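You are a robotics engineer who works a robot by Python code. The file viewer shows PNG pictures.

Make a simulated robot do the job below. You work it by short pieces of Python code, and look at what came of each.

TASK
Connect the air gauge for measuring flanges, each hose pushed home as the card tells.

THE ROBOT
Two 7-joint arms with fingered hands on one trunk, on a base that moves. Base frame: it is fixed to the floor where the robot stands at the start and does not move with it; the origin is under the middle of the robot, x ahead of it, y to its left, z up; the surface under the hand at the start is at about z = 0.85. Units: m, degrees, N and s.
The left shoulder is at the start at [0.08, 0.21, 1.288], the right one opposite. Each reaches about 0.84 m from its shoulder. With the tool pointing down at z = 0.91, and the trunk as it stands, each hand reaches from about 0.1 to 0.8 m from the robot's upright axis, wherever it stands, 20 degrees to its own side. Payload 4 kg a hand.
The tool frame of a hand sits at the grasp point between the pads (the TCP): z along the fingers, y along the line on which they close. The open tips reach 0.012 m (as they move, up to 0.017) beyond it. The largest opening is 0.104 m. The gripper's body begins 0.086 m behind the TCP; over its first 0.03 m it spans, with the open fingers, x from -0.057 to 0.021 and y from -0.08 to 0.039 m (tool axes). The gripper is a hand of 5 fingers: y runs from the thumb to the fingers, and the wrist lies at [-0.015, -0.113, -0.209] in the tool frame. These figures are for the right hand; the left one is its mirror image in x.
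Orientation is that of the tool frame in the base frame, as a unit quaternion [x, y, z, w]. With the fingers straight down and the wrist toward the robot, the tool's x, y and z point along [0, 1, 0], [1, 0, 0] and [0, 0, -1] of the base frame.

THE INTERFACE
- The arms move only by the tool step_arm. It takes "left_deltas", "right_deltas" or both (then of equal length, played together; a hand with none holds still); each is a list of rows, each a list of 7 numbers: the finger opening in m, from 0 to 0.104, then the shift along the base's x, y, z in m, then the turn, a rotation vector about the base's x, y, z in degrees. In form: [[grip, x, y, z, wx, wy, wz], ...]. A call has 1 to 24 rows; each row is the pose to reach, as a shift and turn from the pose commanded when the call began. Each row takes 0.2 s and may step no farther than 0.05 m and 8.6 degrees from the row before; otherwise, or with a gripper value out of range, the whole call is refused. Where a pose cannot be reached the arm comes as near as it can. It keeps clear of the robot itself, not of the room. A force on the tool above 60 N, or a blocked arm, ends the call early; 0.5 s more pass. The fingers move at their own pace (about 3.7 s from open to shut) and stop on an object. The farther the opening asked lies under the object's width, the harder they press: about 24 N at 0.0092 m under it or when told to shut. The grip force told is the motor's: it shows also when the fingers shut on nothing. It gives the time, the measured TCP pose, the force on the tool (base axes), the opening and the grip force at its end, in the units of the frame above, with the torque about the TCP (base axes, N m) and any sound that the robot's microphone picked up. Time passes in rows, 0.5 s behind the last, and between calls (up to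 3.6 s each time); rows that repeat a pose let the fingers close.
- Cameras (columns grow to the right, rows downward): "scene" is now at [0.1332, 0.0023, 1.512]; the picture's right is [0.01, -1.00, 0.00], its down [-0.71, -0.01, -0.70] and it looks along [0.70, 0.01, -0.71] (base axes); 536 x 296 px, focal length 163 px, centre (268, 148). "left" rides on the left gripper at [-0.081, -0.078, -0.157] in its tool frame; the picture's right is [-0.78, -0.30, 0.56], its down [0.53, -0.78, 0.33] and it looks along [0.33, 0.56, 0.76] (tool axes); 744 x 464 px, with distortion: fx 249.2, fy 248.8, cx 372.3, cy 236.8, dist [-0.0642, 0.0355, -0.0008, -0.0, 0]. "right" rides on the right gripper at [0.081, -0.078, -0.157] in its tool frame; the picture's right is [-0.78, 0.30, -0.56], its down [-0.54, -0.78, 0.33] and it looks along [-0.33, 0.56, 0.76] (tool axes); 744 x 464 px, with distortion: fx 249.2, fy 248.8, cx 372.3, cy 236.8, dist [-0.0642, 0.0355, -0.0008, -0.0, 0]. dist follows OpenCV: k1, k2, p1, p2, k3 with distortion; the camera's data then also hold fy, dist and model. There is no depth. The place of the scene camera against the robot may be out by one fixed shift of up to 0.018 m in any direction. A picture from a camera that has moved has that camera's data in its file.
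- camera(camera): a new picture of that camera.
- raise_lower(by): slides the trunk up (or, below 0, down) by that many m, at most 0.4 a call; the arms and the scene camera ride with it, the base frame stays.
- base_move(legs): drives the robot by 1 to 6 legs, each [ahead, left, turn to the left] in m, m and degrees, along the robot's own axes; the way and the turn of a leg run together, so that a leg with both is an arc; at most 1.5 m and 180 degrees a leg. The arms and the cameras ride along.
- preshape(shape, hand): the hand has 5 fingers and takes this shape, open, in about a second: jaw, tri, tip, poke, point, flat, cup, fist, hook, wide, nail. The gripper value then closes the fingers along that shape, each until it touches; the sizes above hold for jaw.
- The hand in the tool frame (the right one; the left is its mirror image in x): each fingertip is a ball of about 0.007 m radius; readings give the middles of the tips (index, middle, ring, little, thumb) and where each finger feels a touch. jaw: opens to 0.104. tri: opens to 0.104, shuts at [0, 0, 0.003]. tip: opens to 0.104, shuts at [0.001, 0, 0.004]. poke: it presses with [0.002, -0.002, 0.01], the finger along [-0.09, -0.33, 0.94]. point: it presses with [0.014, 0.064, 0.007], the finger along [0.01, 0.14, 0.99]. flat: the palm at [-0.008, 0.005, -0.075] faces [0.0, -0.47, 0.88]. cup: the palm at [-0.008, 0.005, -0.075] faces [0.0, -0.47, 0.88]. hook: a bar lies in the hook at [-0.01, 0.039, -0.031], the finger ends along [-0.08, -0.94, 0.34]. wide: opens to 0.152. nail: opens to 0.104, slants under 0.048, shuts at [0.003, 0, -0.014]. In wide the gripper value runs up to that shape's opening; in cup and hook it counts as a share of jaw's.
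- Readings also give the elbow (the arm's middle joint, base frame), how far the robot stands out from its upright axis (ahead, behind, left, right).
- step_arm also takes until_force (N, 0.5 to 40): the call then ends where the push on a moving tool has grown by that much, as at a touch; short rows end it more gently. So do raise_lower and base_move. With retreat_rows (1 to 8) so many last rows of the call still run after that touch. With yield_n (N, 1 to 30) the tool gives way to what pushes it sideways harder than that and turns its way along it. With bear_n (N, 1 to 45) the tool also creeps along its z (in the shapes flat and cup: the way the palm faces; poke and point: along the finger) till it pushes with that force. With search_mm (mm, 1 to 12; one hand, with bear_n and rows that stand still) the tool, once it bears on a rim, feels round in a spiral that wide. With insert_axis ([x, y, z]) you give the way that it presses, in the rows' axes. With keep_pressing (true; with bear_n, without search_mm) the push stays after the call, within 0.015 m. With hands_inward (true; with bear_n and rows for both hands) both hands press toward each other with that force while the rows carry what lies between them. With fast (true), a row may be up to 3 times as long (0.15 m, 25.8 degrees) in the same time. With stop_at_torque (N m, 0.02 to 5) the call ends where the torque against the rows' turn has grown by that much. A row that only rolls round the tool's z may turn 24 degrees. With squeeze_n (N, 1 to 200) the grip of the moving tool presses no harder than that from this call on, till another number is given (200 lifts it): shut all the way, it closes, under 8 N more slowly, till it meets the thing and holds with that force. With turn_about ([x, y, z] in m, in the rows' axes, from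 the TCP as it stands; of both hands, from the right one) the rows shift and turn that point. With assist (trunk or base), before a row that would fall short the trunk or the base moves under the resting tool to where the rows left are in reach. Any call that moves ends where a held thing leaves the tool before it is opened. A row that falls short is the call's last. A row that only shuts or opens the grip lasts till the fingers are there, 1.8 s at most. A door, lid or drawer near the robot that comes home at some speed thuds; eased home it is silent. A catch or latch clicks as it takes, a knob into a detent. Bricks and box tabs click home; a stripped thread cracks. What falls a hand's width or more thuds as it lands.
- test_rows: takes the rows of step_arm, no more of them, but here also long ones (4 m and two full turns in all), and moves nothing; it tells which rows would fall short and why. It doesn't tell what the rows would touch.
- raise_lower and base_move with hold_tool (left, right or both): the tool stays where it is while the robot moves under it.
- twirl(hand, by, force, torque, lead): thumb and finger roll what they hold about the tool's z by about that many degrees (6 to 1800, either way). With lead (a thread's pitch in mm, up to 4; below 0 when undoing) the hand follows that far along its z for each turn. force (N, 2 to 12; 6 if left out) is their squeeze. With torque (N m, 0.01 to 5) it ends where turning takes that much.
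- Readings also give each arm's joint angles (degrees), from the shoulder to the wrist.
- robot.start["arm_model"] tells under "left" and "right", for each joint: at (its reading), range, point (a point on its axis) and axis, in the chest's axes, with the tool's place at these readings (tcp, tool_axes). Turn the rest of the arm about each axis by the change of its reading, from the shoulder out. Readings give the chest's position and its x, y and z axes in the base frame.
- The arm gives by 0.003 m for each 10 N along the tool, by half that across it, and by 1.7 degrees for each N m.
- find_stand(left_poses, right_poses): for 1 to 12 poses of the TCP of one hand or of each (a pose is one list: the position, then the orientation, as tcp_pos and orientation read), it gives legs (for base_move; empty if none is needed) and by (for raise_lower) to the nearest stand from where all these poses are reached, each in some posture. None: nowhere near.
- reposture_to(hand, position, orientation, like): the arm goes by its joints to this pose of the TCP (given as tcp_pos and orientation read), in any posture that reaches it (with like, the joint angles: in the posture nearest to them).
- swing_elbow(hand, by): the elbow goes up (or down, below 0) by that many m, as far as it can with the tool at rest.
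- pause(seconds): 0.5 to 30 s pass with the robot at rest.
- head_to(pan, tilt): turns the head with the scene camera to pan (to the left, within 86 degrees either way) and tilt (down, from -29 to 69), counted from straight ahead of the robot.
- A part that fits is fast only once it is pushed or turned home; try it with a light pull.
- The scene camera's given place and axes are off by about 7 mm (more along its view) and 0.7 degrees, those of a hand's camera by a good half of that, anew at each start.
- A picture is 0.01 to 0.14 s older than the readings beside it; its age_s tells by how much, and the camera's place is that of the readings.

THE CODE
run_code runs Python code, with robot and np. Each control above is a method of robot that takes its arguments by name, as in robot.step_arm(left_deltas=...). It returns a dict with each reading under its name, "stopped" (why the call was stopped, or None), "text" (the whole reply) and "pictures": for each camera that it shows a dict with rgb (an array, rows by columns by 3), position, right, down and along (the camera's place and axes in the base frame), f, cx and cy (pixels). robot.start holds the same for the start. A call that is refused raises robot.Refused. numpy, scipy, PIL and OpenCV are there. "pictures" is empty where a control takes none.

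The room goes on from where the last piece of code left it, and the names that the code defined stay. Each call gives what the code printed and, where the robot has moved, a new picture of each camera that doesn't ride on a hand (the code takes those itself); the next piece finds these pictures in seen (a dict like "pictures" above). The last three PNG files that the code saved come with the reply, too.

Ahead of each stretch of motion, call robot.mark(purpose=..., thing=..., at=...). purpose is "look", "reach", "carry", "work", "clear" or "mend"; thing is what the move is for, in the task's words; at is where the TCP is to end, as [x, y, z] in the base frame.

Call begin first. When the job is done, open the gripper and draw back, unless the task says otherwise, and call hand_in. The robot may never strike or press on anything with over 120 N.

Request:
begin()

```text
The code runs in /workdir/runs/start0.
time: 0.0
left_tcp_pos: [0.4128, 0.2733, 1.2889]
left_orientation: [0.707, 0.708, -0.001, -0.001]
left_force: [-0.5, -0.6, -0.4]
left_torque: [0.01, -0.04, -0.01]
left_opening: 0.1036
left_gripper_force: 0.0
left_shape: jaw
left_fingertips: [[-0.0059, 0.0577, 0.0024], [0.011, 0.0585, 0.0044], [0.0283, 0.0601, 0.0005], [0.0427, 0.0572, -0.0182], [0.0003, -0.0588, 0.0021]]
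left_joint angles: [60.2, 91.3, -35.4, 110.0, 80.8, -115.4, 40.1]
left_elbow: [0.2198, 0.4758, 1.2786]
right_tcp_pos: [0.4836, -0.1004, 1.3488]
right_orientation: [0.708, 0.706, 0.0, -0.001]
right_force: [-0.2, 0.1, -0.1]
right_torque: [0.01, 0.0, 0.01]
right_opening: 0.104
right_gripper_force: 0.0
right_shape: jaw
right_fingertips: [[0.0059, 0.0585, 0.0028], [-0.0106, 0.0591, 0.0045], [-0.0285, 0.0587, -0.0003], [-0.0432, 0.0567, -0.019], [-0.0004, -0.0589, 0.0016]]
right_joint angles: [25.1, 108.2, -47.4, 87.5, 71.4, -115.4, 54.7]
right_elbow: [0.3368, -0.3438, 1.3692]
trunk travel left (down, up): [-0.663, 0.177]
robot x, y, heading: [-0.0013, -0.0012, 0.2]
stands out: [0.559, 0.27, 0.553, 0.421]
chest position: [0.0035, 0.0008, 1.2877]
chest axes: [[1.0, 0.0, -0.0026], [0.0, 1.0, -0.0006], [0.0026, 0.0006, 1.0]]
head pan, tilt: [0.8, 45.4]
at 0 s; pictures: scene
```

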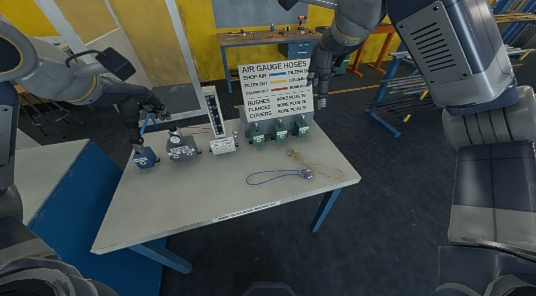

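```python
from PIL import Image
import cv2
print(robot.start.keys())
def save(p, name, sc=1, box=None):
    im = Image.fromarray(p['rgb'] if isinstance(p,dict) else p)
    if box: im = im.crop(box)
    im = im.resize((int(im.width*sc), int(im.height*sc)), Image.LANCZOS)
    im.save(name)
for c in ['scene','left','right']:
    r = robot.camera(camera=c)
    p = r['pictures'][c]
    print(c, {k:v for k,v in p.items() if k!='rgb'})
    save(p, c+'.png', 3 if c=='scene' else 2)
print(robot.start['arm_model'])
```

```text
dict_keys(['stopped', 'text', 'time', 'left_tcp_pos', 'left_orientation', 'left_force', 'left_torque', 'left_opening', 'left_gripper_force', 'left_shape', 'left_fingertips', 'left_joint angles', 'left_elbow', 'right_tcp_pos', 'right_orientation', 'right_force', 'right_torque', 'right_opening', 'right_gripper_force', 'right_shape', 'right_fingertips', 'right_joint angles', 'right_elbow', 'trunk travel left (down, up)', 'robot x, y, heading', 'stands out', 'chest position', 'chest axes', 'head pan, tilt', 'pictures', 'arm_model'])
scene {'position': array([0.1332, 0.0023, 1.512 ]), 'right': array([ 1.370e-02, -9.999e-01,  6.000e-04]), 'down': array([-0.7143, -0.0102, -0.6998]), 'along': array([ 0.6997,  0.0092, -0.7144]), 'f': 163.4, 'cx': 268.0, 'cy': 148.0, 'age_s': 0.031}
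left {'position': array([0.3325, 0.1926, 1.4457]), 'right': array([-0.2978, -0.7766, -0.5552]), 'down': array([-0.777 ,  0.5351, -0.3315]), 'along': array([ 0.5545,  0.3326, -0.7629]), 'f': 249.2, 'cx': 372.3, 'cy': 236.8, 'fy': 248.8, 'dist': array([-0.0642,  0.0355, -0.0008, -0.    ,  0.    ]), 'model': 'radial', 'age_s': 0.021}
right {'position': array([ 0.4049, -0.0185,  1.5057]), 'right': array([ 0.2957, -0.7757,  0.5576]), 'down': array([-0.7778, -0.5343, -0.3308]), 'along': array([ 0.5546, -0.3359, -0.7614]), 'f': 249.2, 'cx': 372.3, 'cy': 236.8, 'fy': 248.8, 'dist': array([-0.0642,  0.0355, -0.0008, -0.    ,  0.    ]), 'model': 'radial', 'age_s': 0.028}
{'left': {'at': [60.15, 91.25, -35.37, 109.98, 80.77, -115.36, 40.07], 'range': [[-107.0, 107.0], [-66.0, 124.0], [-147.0, 147.0], [2.0, 147.0], [-164.0, 164.0], [-115.0, 115.0], [-172.0, 172.0]], 'point': [[0.0765, 0.2092, 0.0704], [0.0767, 0.2092, 0.0004], [0.1215, 0.2873, 0.0026], [0.2161, 0.4754, -0.0088], [0.2314, 0.4053, 0.058], [0.2909, 0.2866, 0.2129], [0.3332, 0.2866, 0.1572]], 'axis': [[-0.0026, -0.0006, 1.0], [0.8673, -0.4977, 0.0019], [-0.4975, -0.8671, -0.0237], [0.715, -0.3945, -0.5772], [-0.2915, 0.5821, -0.759], [-0.5125, -0.7651, -0.3899], [-0.605, -0.0006, 0.7962]], 'slides': [False, False, False, False, False, False, False], 'tcp': [0.4052, 0.2717, 0.0041], 'tool_axes': [[-0.0001, 1.0, 0.0006], [1.0, 0.0001, 0.004], [0.004, 0.0006, -1.0]]}, 'right': {'at': [25.12, 108.19, -47.36, 87.48, 71.37, -115.41, 54.73], 'range': [[-107.0, 107.0], [-66.0, 124.0], [-147.0, 147.0], [2.0, 147.0], [-164.0, 164.0], [-115.0, 115.0], [-172.0, 172.0]], 'point': [[0.0765, -0.2108, 0.0702], [0.0767, -0.2108, 0.0002], [0.154, -0.2471, 0.0284], [0.3321, -0.3469, 0.0815], [0.3301, -0.2675, 0.1389], [0.3621, -0.1171, 0.2731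], [0.4044, -0.1171, 0.2173]], 'axis': [[0.0026, 0.0006, -1.0], [-0.4245, -0.9054, -0.0016], [0.8594, -0.4035, 0.3141], [-0.4973, -0.5162, 0.6973], [0.1568, 0.737, 0.6575], [0.6497, -0.5784, 0.4933], [0.6045, -0.0003, -0.7966]], 'slides': [False, False, False, False, False, False, False], 'tcp': [0.4763, -0.1022, 0.0642], 'tool_axes': [[0.0012, 1.0, 0.0005], [1.0, -0.0012, 0.0034], [0.0034, 0.0005, -1.0]]}}
at 0 s; pictures: scene.png, left.png, right.png
```

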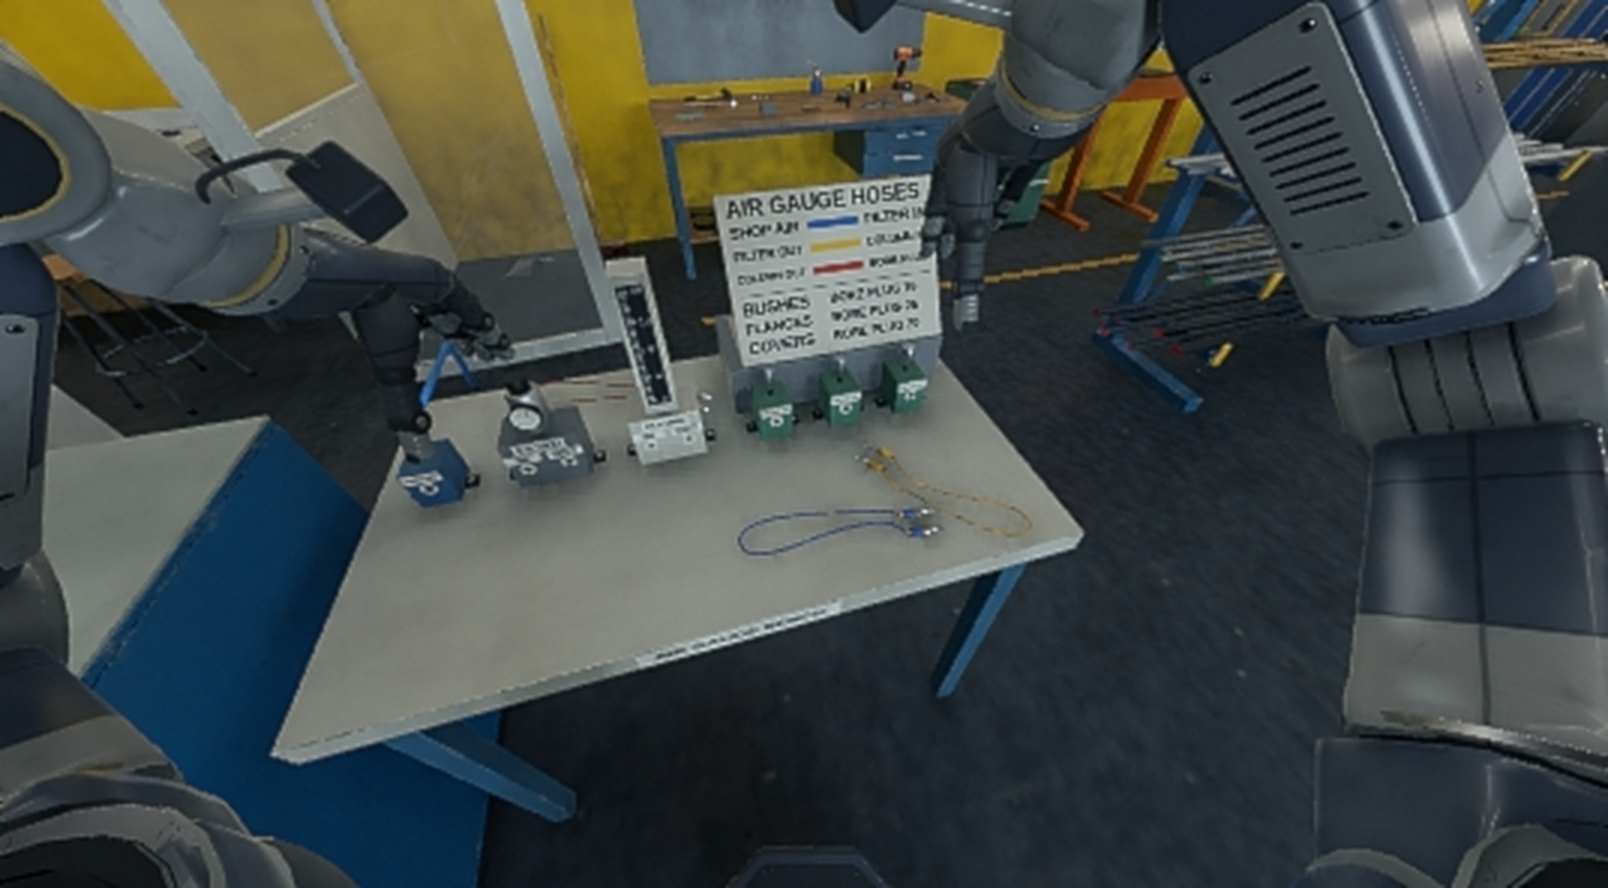

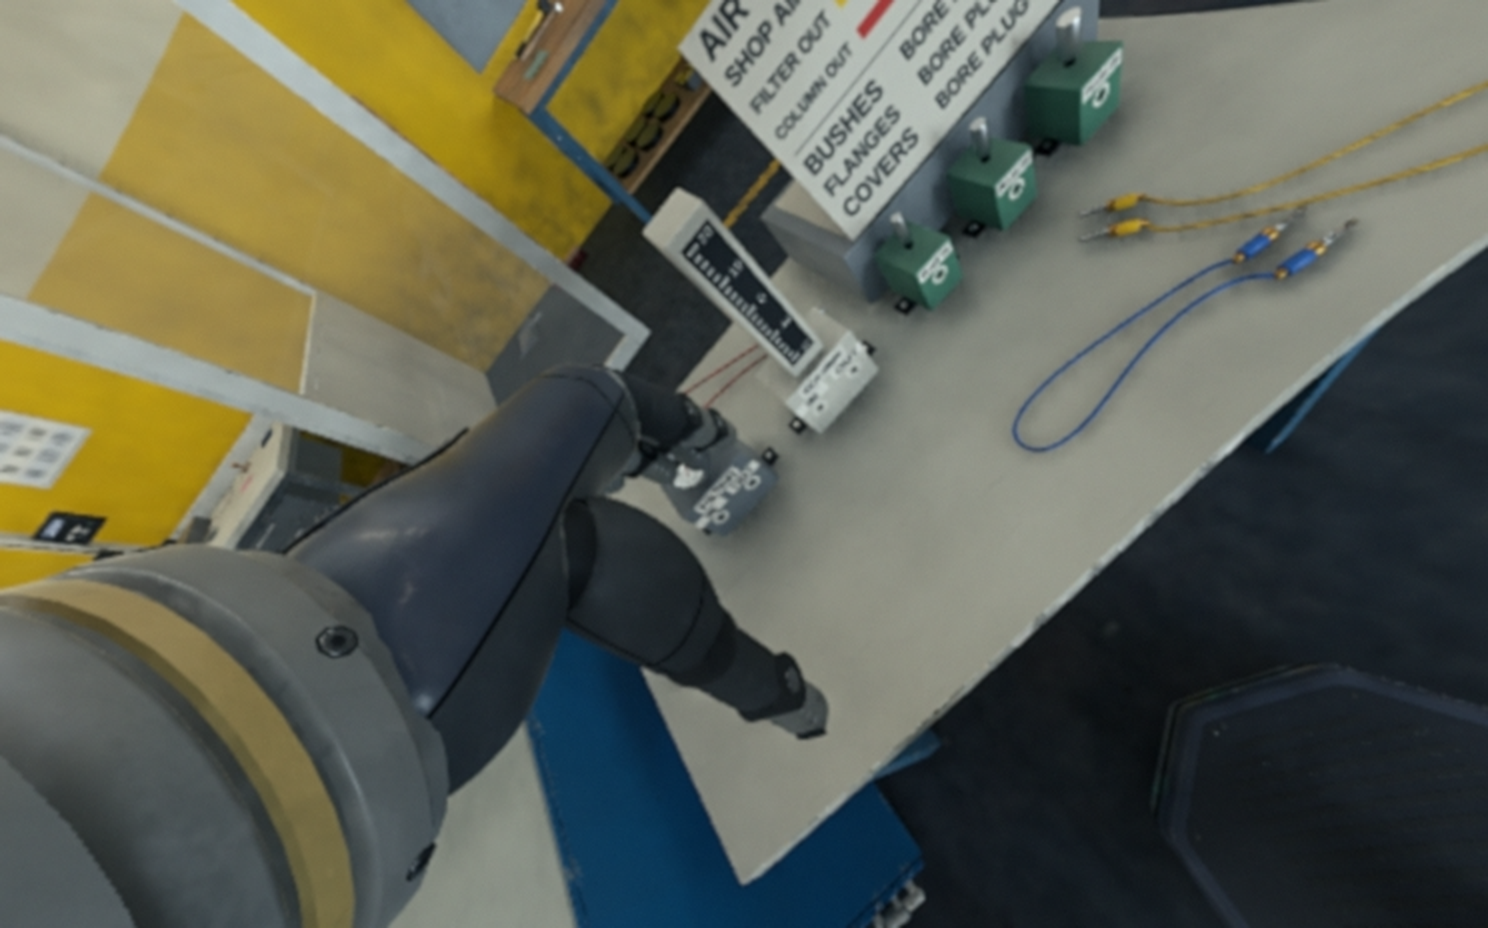

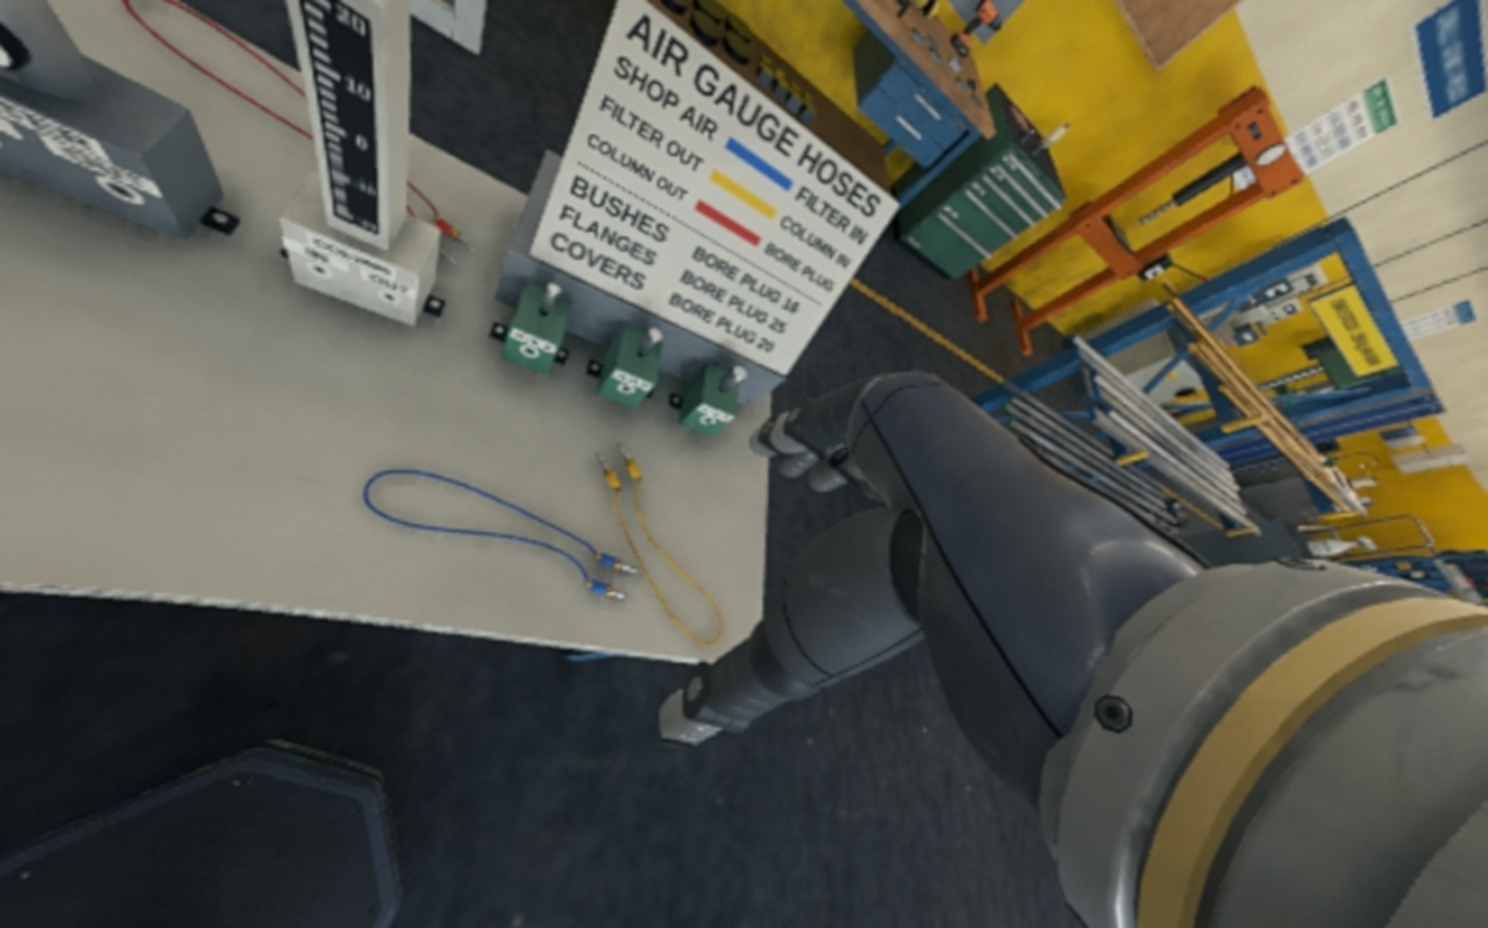

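```python
from scipy.spatial.transform import Rotation as Rot
def cam(c):
    return robot.camera(camera=c)['pictures'][c]
def KD(p):
    K=np.array([[p['f'],0,p['cx']],[0,p.get('fy',p['f']),p['cy']],[0,0,1.]])
    D=np.array(p.get('dist',np.zeros(5)),float)
    return K,D
def Rc(p):
    return np.array([p['right'],p['down'],p['along']]).T  # cam->base
def ray(p,uv):
    K,D=KD(p)
    n=cv2.undistortPointsIter(np.array([[uv]],float),K,D,None,None,(3,100,1e-9))[0,0]
    d=Rc(p)@np.array([n[0],n[1],1.]); return np.array(p['position']),d/np.linalg.norm(d)
def onz(p,uv,z):
    o,d=ray(p,uv); return o+d*(z-o[2])/d[2]
def proj(p,P):
    P=np.atleast_2d(np.array(P,float)); K,D=KD(p)
    c=(P-p['position'])@Rc(p)
    x=c[:,0]/c[:,2]; y=c[:,1]/c[:,2]; r2=x*x+y*y
    k=1+D[0]*r2+D[1]*r2**2+D[4]*r2**3
    xd=x*k+2*D[2]*x*y+D[3]*(r2+2*x*x); yd=y*k+D[2]*(r2+2*y*y)+2*D[3]*x*y
    return np.stack([K[0,0]*xd+K[0,2],K[1,1]*yd+K[1,2]],1)
def tri(obs):
    A=np.zeros((3,3));b=np.zeros(3);rs=[]
    for p,uv in obs:
        o,d=ray(p,uv);M=np.eye(3)-np.outer(d,d);A+=M;b+=M@o;rs.append((o,M))
    X=np.linalg.solve(A,b)
    return X,[round(float(np.linalg.norm(M@(X-o))),4) for o,M in rs]
def rect(p,O,ex,ey,w,h,res):
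    # picture of plane: O top-left, ex right, ey down
    us,vs=np.meshgrid(np.arange(int(w/res)),np.arange(int(h/res)))
    P=np.array(O)+us.reshape(-1,1)*res*np.array(ex)+vs.reshape(-1,1)*res*np.array(ey)
    uv=proj(p,P).astype(np.float32).reshape(us.shape+(2,))
    return cv2.remap(p['rgb'],uv[...,0],uv[...,1],cv2.INTER_CUBIC)
def crop(p,name,box,sc,grid=True):
    from PIL import ImageDraw
    im=Image.fromarray(p['rgb']).crop(box)
    im=im.resize((im.width*sc,im.height*sc),Image.BICUBIC)
    if grid:
        d=ImageDraw.Draw(im)
        st=10 if (box[2]-box[0])<=200 else 20
        for u in range((box[0]//st+1)*st,box[2],st):
            x=(u-box[0]+.5)*sc; d.line([x,0,x,8],fill=(255,0,255)); d.text((x+2,8),str(u),fill=(255,0,255))
        for v in range((box[1]//st+1)*st,box[3],st):
            y=(v-box[1]+.5)*sc; d.line([0,y,8,y],fill=(255,0,255)); d.text((10,y-4),str(v),fill=(255,0,255))
    im.save(name); return im
S0=cam('scene');L0=cam('left');R0=cam('right')
crop(S0,'a.png',(110,40,370,240),6)
crop(L0,'b.png',(320,0,700,290),4)
crop(R0,'c.png',(0,0,400,340),4)
```

```text
at 0 s; pictures: a.png, b.png, c.png
```

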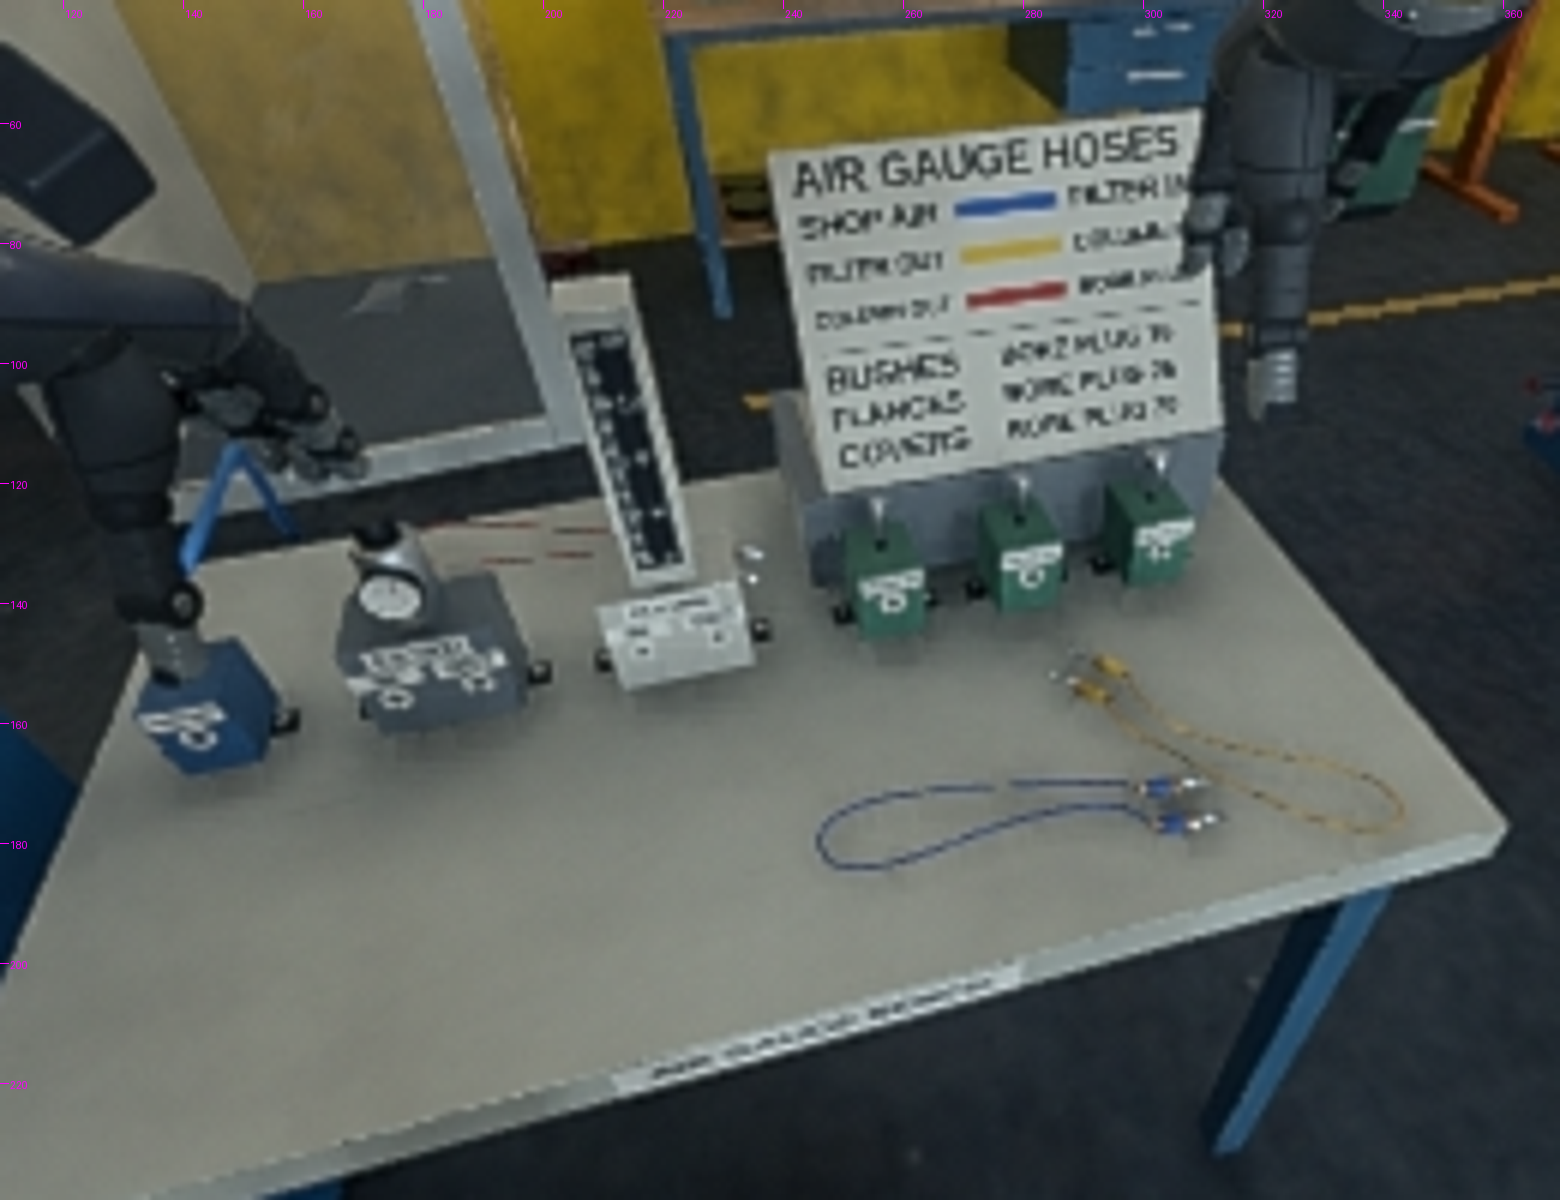

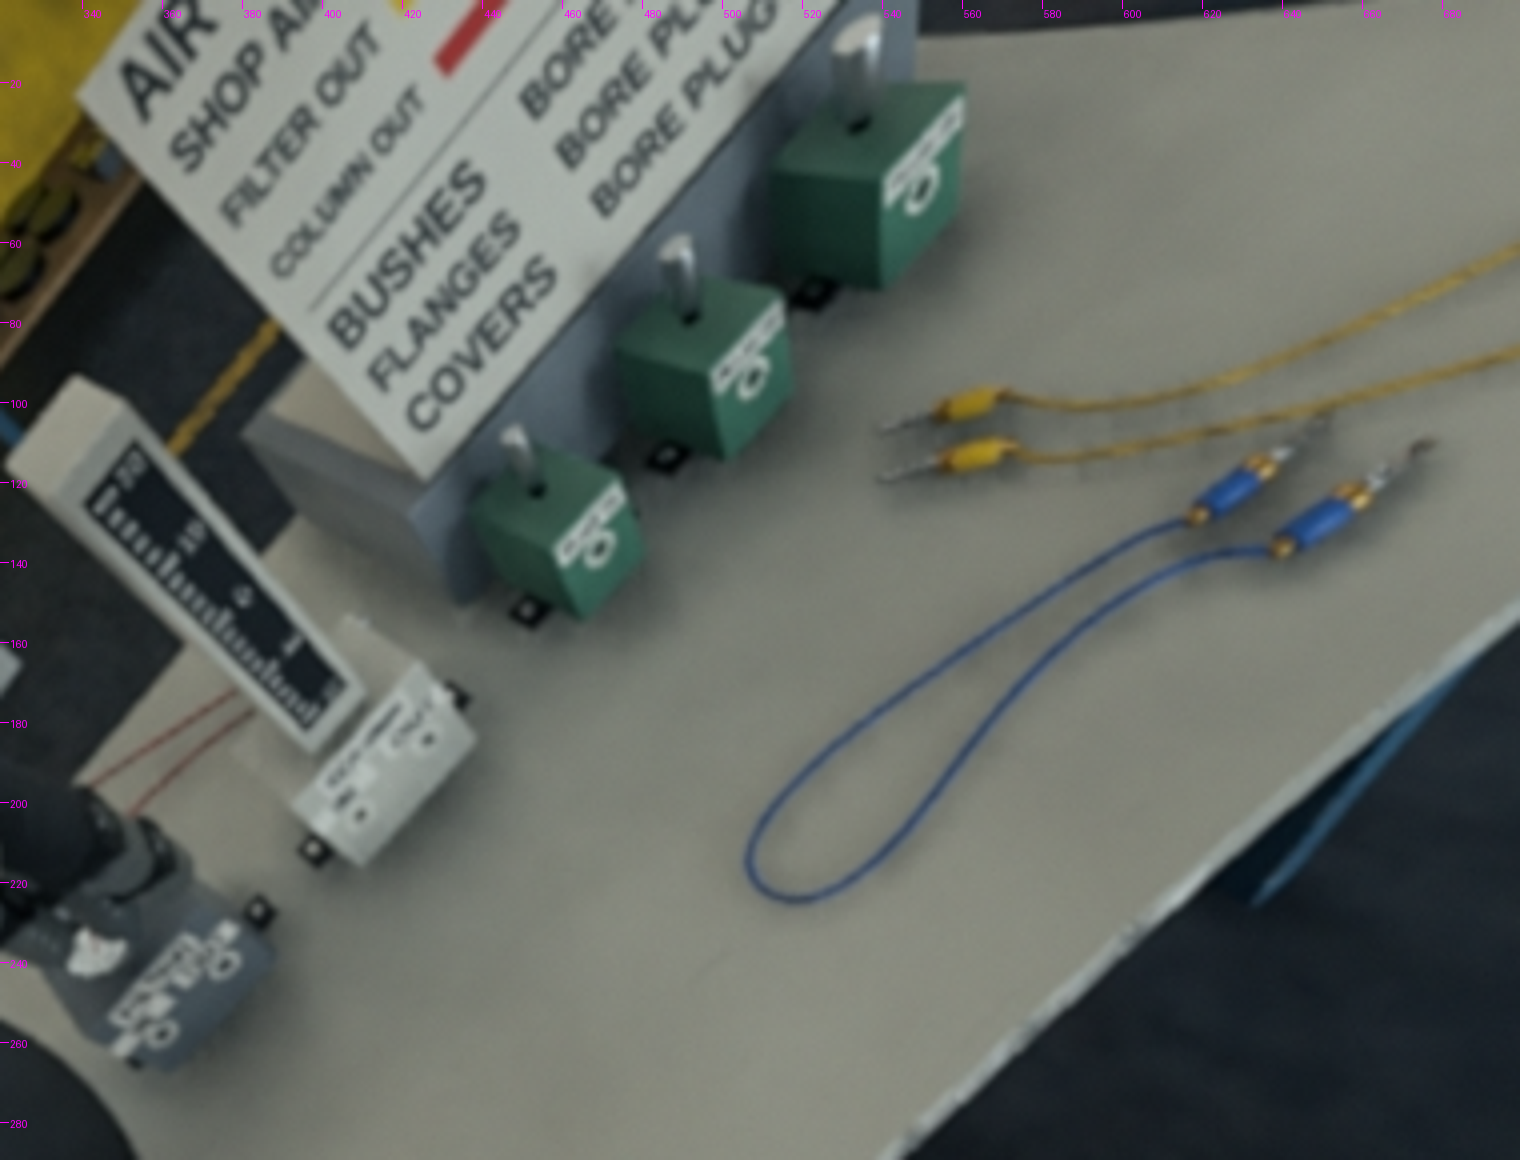

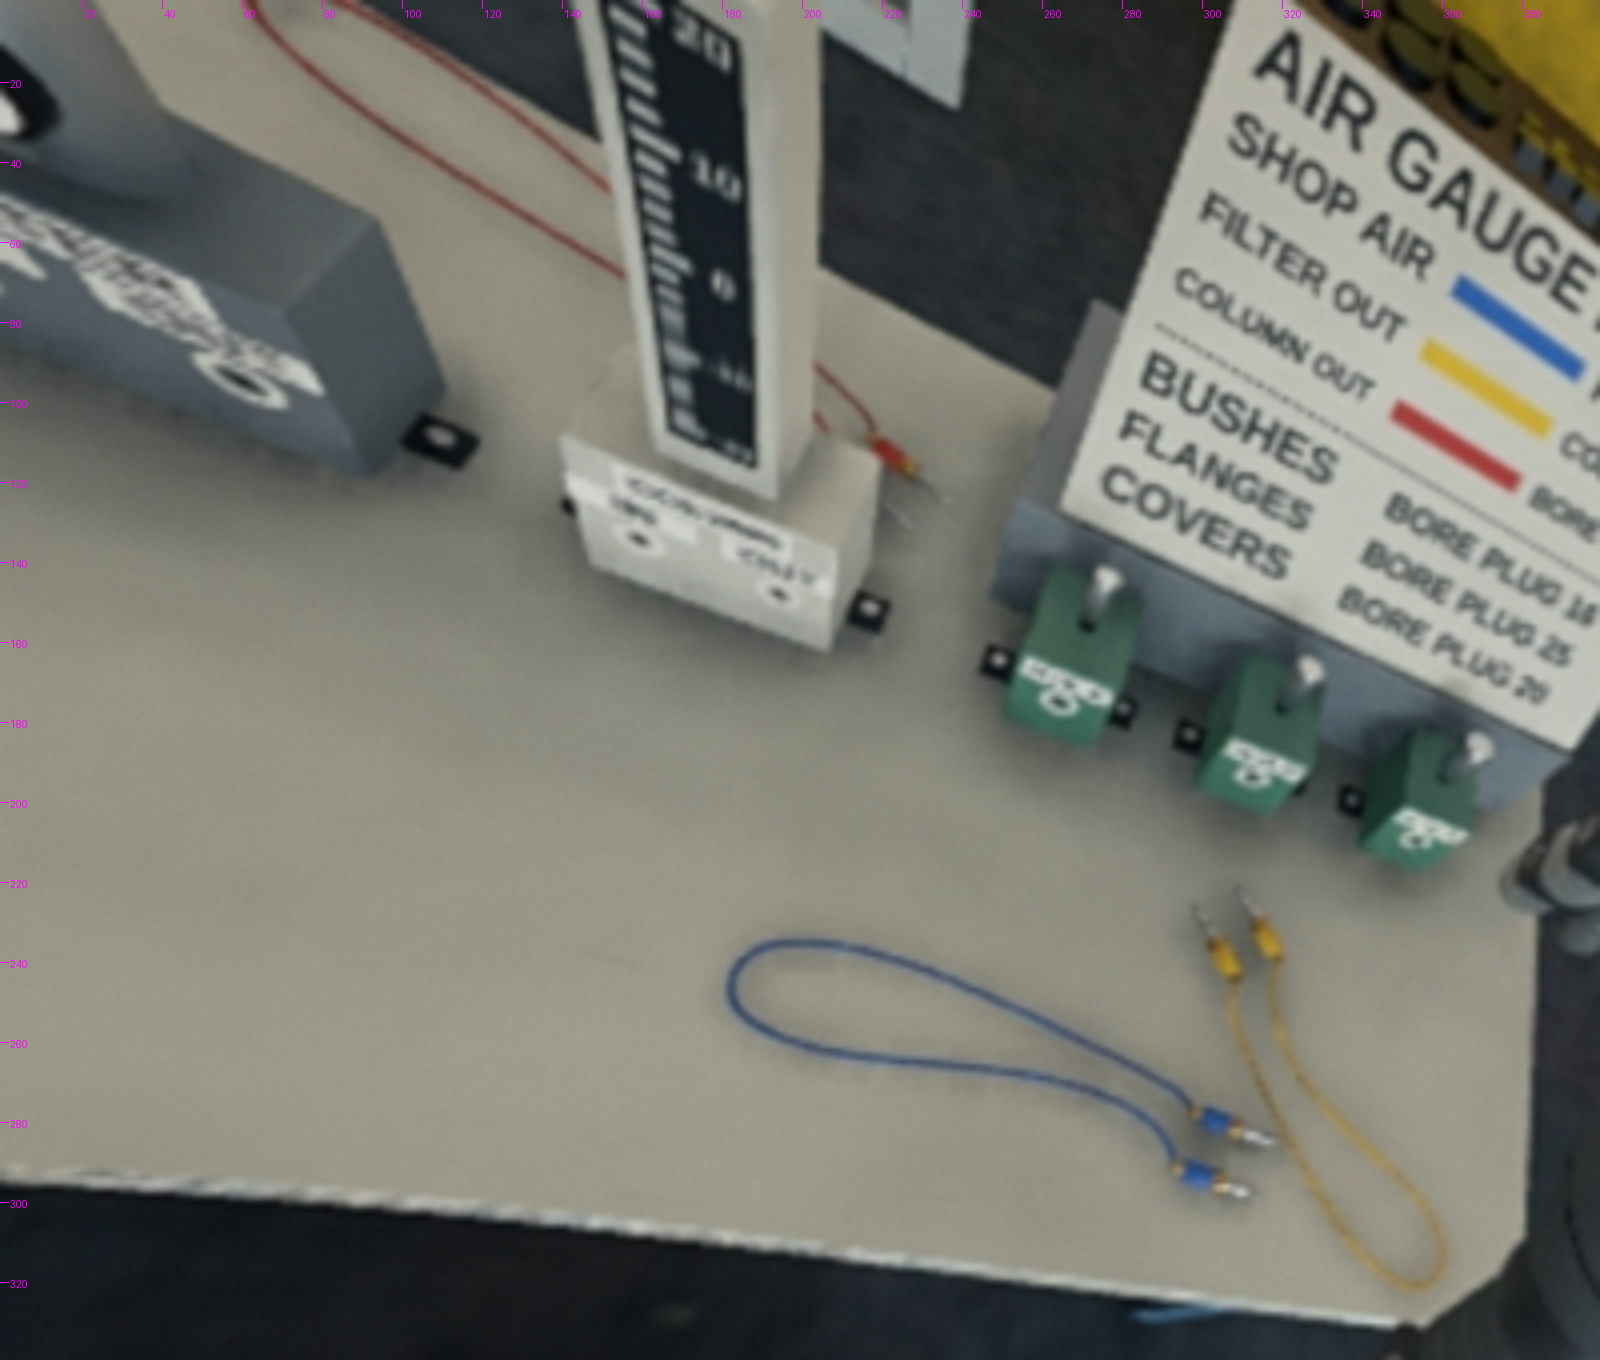

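```python
def sA(x,y): return (110+x/6-.5,40+y/6-.5)
def lB(x,y): return (320+x/4-.5,y/4-.5)
def rC(x,y): return (x/4-.5,y/4-.5)
pts={
'blue1':(sA(1158,788),lB(1228,492),rC(1216,1120)),
'blue2':(sA(1173,824),lB(1316,521),rC(1197,1175)),
'yel1':(sA(1112,667),lB(970,404),rC(1267,942)),
'yel2':(sA(1092,692),lB(978,454),rC(1225,959)),
'g1':(sA(893,602),lB(598,548),rC(1059,702)),
'g2':(sA(1033,576),lB(752,376),rC(1252,774)),
'g3':(sA(1158,551),lB(922,187),rC(1416,839)),
'colin':(sA(643,651),lB(361,815),rC(639,539)),
'colout':(sA(718,636),lB(428,739),rC(779,593)),
'fout':(sA(479,680),lB(225,963),rC(243,390)),
'screwcol':(sA(761,628),lB(455,697),rC(870,609)),
'screwf':(sA(540,671),lB(259,911),rC(440,437)),
'screwg1':(sA(843,611),lB(528,610),rC(997,660)),
'screwg2':(sA(975,587),lB(667,456),rC(1189,735)),
'screwg3':(sA(1102,562),lB(813,293),rC(1351,800)),
}
for k,(a,b,c) in pts.items():
    X,e=tri([(S0,a),(L0,b),(R0,c)]); X2,e2=tri([(L0,b),(R0,c)])
    print(k,X.round(4),e,X2.round(4),e2)
print('fin',tri([(S0,sA(396,697)),(L0,lB(160,1033))]))
ims=[rect(p,[1.1,0.8,0.85],[0,-1,0],[-1,0,0],1.35,1.0,0.001) for p in (S0,L0,R0)]
for n,i in zip('abc',ims): Image.fromarray(i).save(n+'.png')
```

```text
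blue1 [ 0.6294 -0.1639  0.8547] [0.0067, 0.0068, 0.0035] [ 0.6226 -0.1553  0.8792] [0.0002, 0.0002]
blue2 [ 0.5906 -0.1691  0.8576] [0.0057, 0.0062, 0.0038] [ 0.5849 -0.1597  0.8816] [0.0005, 0.0005]
yel1 [ 0.7664 -0.1378  0.8565] [0.0071, 0.0073, 0.0041] [ 0.7534 -0.1286  0.883 ] [0.0011, 0.0011]
yel2 [ 0.7331 -0.1169  0.8589] [0.0073, 0.0067, 0.0049] [ 0.7219 -0.1091  0.8848] [0.0005, 0.0005]
g1 [0.8187 0.0692 0.8892] [0.0089, 0.0081, 0.0054] [0.8026 0.0714 0.9166] [0.0018, 0.0018]
g2 [ 0.859  -0.0648  0.8901] [0.0102, 0.0087, 0.0067] [ 0.8383 -0.0561  0.9221] [0.0006, 0.0006]
g3 [ 0.892  -0.1939  0.8971] [0.0111, 0.0093, 0.004] [ 0.8747 -0.1837  0.9242] [0.0007, 0.0007]
colin [0.7514 0.2926 0.8877] [0.0093, 0.0071, 0.0065] [0.7376 0.2867 0.9152] [0.0014, 0.0014]
colout [0.7712 0.2276 0.8884] [0.0091, 0.0074, 0.0062] [0.7567 0.224  0.9159] [0.0015, 0.0015]
fout [0.7055 0.4229 0.8952] [0.0086, 0.0085, 0.0053] [0.6944 0.4132 0.9196] [0.004, 0.004]
screwcol [0.8167 0.1989 0.8553] [0.0091, 0.0067, 0.0069] [0.8003 0.1959 0.8846] [0.0001, 0.0001]
screwf [0.76   0.4014 0.8511] [0.0106, 0.0071, 0.0074] [0.7449 0.3912 0.8815] [0.0015, 0.0015]
screwg1 [0.8424 0.1224 0.8541] [0.009, 0.0076, 0.0061] [0.8252 0.1229 0.8828] [0.0015, 0.0015]
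screwg2 [ 0.8827 -0.0107  0.8533] [0.0095, 0.0083, 0.0054] [ 0.8639 -0.0059  0.8831] [0.0007, 0.0007]
screwg3 [ 0.9217 -0.1434  0.8545] [0.0091, 0.0083, 0.0048] [ 0.9013 -0.1333  0.8841] [0.0009, 0.0009]
fin (array([0.75259778, 0.54171348, 0.80959957]), [0.001, 0.001])
at 0 s; pictures: a.png, b.png, c.png
```

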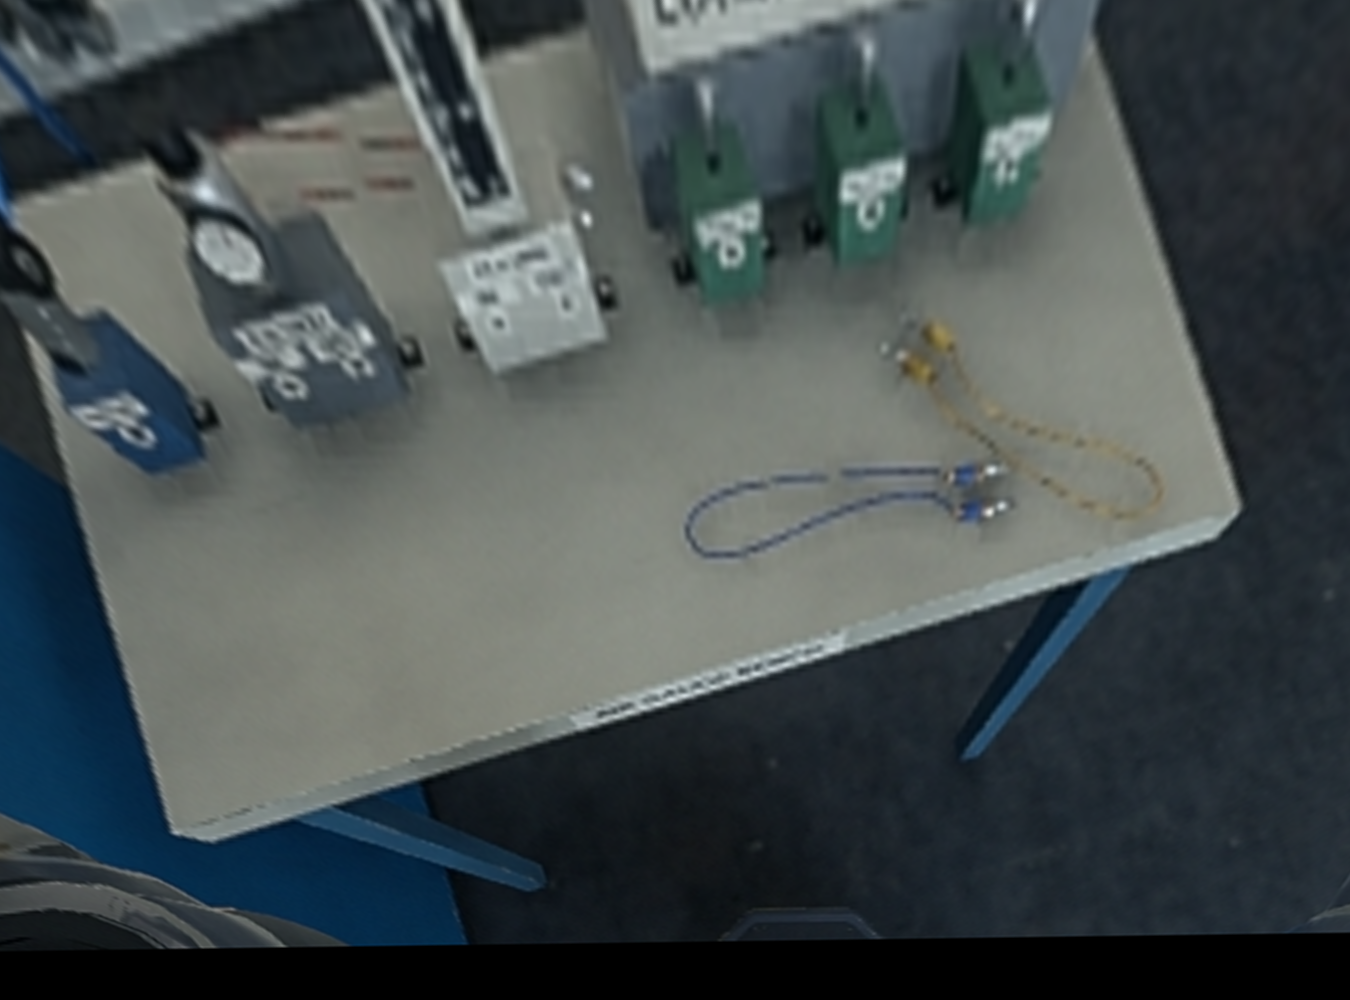

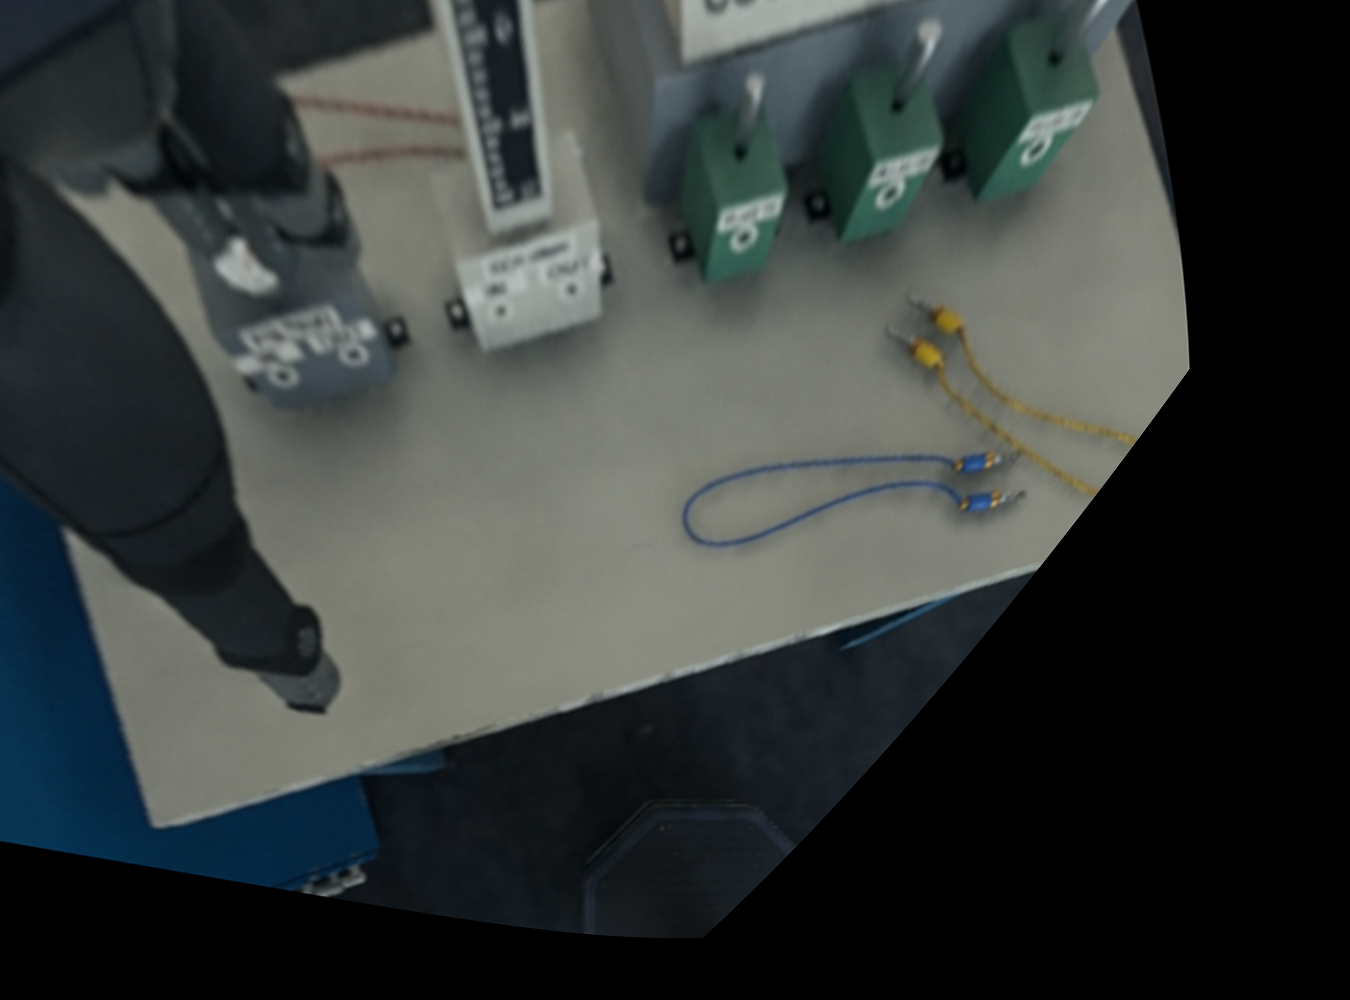

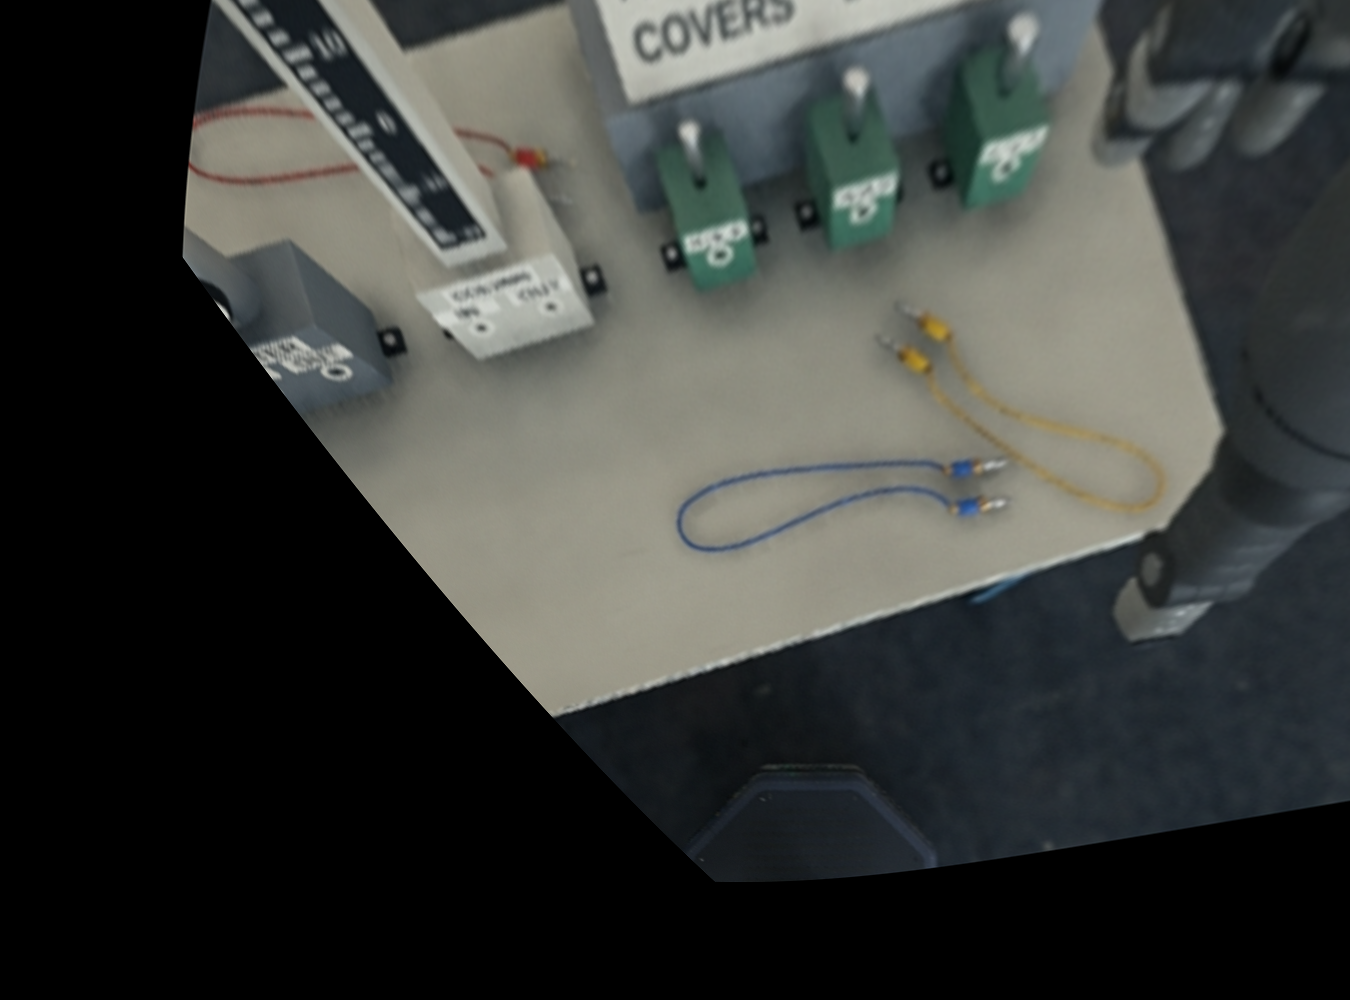

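```python
from scipy.optimize import least_squares
AM=robot.start['arm_model']
def fk(hand,q):
    m=AM[hand]; T=np.eye(4); P=[]
    for i in range(7):
        p=np.array(m['point'][i]); ax=np.array(m['axis'][i]); ax=ax/np.linalg.norm(ax)
        P.append(T[:3,:3]@p+T[:3,3])
        R=Rot.from_rotvec(ax*np.radians(q[i]-m['at'][i])).as_matrix()
        J=np.eye(4);J[:3,:3]=R;J[:3,3]=p-R@p; T=T@J
    return T[:3,:3]@np.array(m['tcp'])+T[:3,3], T[:3,:3]@np.array(m['tool_axes']).T, np.array(P)
TH=np.radians(16.6); A=np.array([np.cos(TH),np.sin(TH),0]); B=np.array([-np.sin(TH),np.cos(TH),0]); Z=np.array([0,0,1.])
def tab(X): X=np.array(X); return np.array([X@A,X@B,X@Z]).T.round(4)
def W(a,b,z): return a*A+b*B+z*Z
for k,(a,b,c) in pts.items():
    print(k,tab(tri([(S0,a),(L0,b),(R0,c)])[0]))
print('base front', tri([(L0,(1340/2,664/2)),(R0,(382/2,773/2)),(S0,(857/3,847/3))]), tri([(L0,(1200/2,692/2)),(R0,(272/2,742/2)),(S0,(762/3,847/3))]))
print('col top FL',tab(tri([(S0,sA(555,312)),(L0,lB(52,503))])[0]),'FR',tab(tri([(S0,sA(637,303)),(L0,lB(127,402))])[0]))
print('col top BL',tab(tri([(S0,sA(552,283)),(L0,lB(6,466))])[0]),'BR',tab(tri([(S0,sA(628,275)),(L0,lB(76,374))])[0]))
print('card TL',tab(tri([(S0,sA(768,153)),(L0,lB(76,96))])[0]),'BL',tab(tri([(S0,sA(827,491)),(L0,lB(426,480)),(R0,rC(1060,510))])[0]))
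for n,uv in dict(FL=(272/3,752/3),FR=(1083/3,534/3),BLish=sA(200,563),Bm=sA(760,470),BR=sA(1220,478)).items(): print(n,tab(onz(S0,uv,0.85)))
print('shop',tab(onz(S0,sA(199,739),0.892)),'fin',tab(onz(S0,sA(396,697),0.892)),'fout',tab(onz(S0,sA(479,680),0.892)))
print('legs',tab(onz(S0,(565/3,812/3),0)),tab(onz(S0,(942/3,692/3),0)))
```

```text
blue1 [ 0.5563 -0.3369  0.8547]
blue2 [ 0.5177 -0.3308  0.8576]
yel1 [ 0.6951 -0.351   0.8565]
yel2 [ 0.6692 -0.3215  0.8589]
g1 [ 0.8044 -0.1676  0.8892]
g2 [ 0.8047 -0.3075  0.8901]
g3 [ 0.7994 -0.4406  0.8971]
colin [0.8037 0.0658 0.8877]
colout [ 0.8041 -0.0022  0.8884]
fout [0.7969 0.2037 0.8952]
screwcol [ 0.8395 -0.0427  0.8553]
screwf [0.843  0.1675 0.8511]
screwg1 [ 0.8423 -0.1234  0.8541]
screwg2 [ 0.8429 -0.2624  0.8533]
screwg3 [ 0.8423 -0.4007  0.8545]
base front (array([ 0.25419869, -0.10539331,  0.23650418]), [0.0109, 0.0152, 0.0084]) (array([0.25879713, 0.07835633, 0.25111177]), [0.0179, 0.0099, 0.0188])
col top FL [0.8721 0.0572 1.1732] FR [ 0.8574 -0.0028  1.1814]
col top BL [0.9093 0.0576 1.1829] BR [8.9150e-01 7.0000e-04 1.1911e+00]
card TL [ 1.042  -0.1287  1.2181] BL [ 0.8949 -0.1282  0.9619]
FL [0.4362 0.5232 0.85  ]
FR [ 0.4362 -0.5882  0.85  ]
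BLish [1.0863 0.5007 0.85  ]
Bm [ 1.0933 -0.0805  0.85  ]
BR [ 0.9348 -0.5842  0.85  ]
shop [0.7825 0.4141 0.892 ] fin [0.7878 0.265  0.892 ] fout [0.7893 0.1984 0.892 ]
legs [0.4819 0.481  0.    ] [ 0.4802 -0.5505  0.    ]
at 0 s; pictures: none, as the robot has not moved
```

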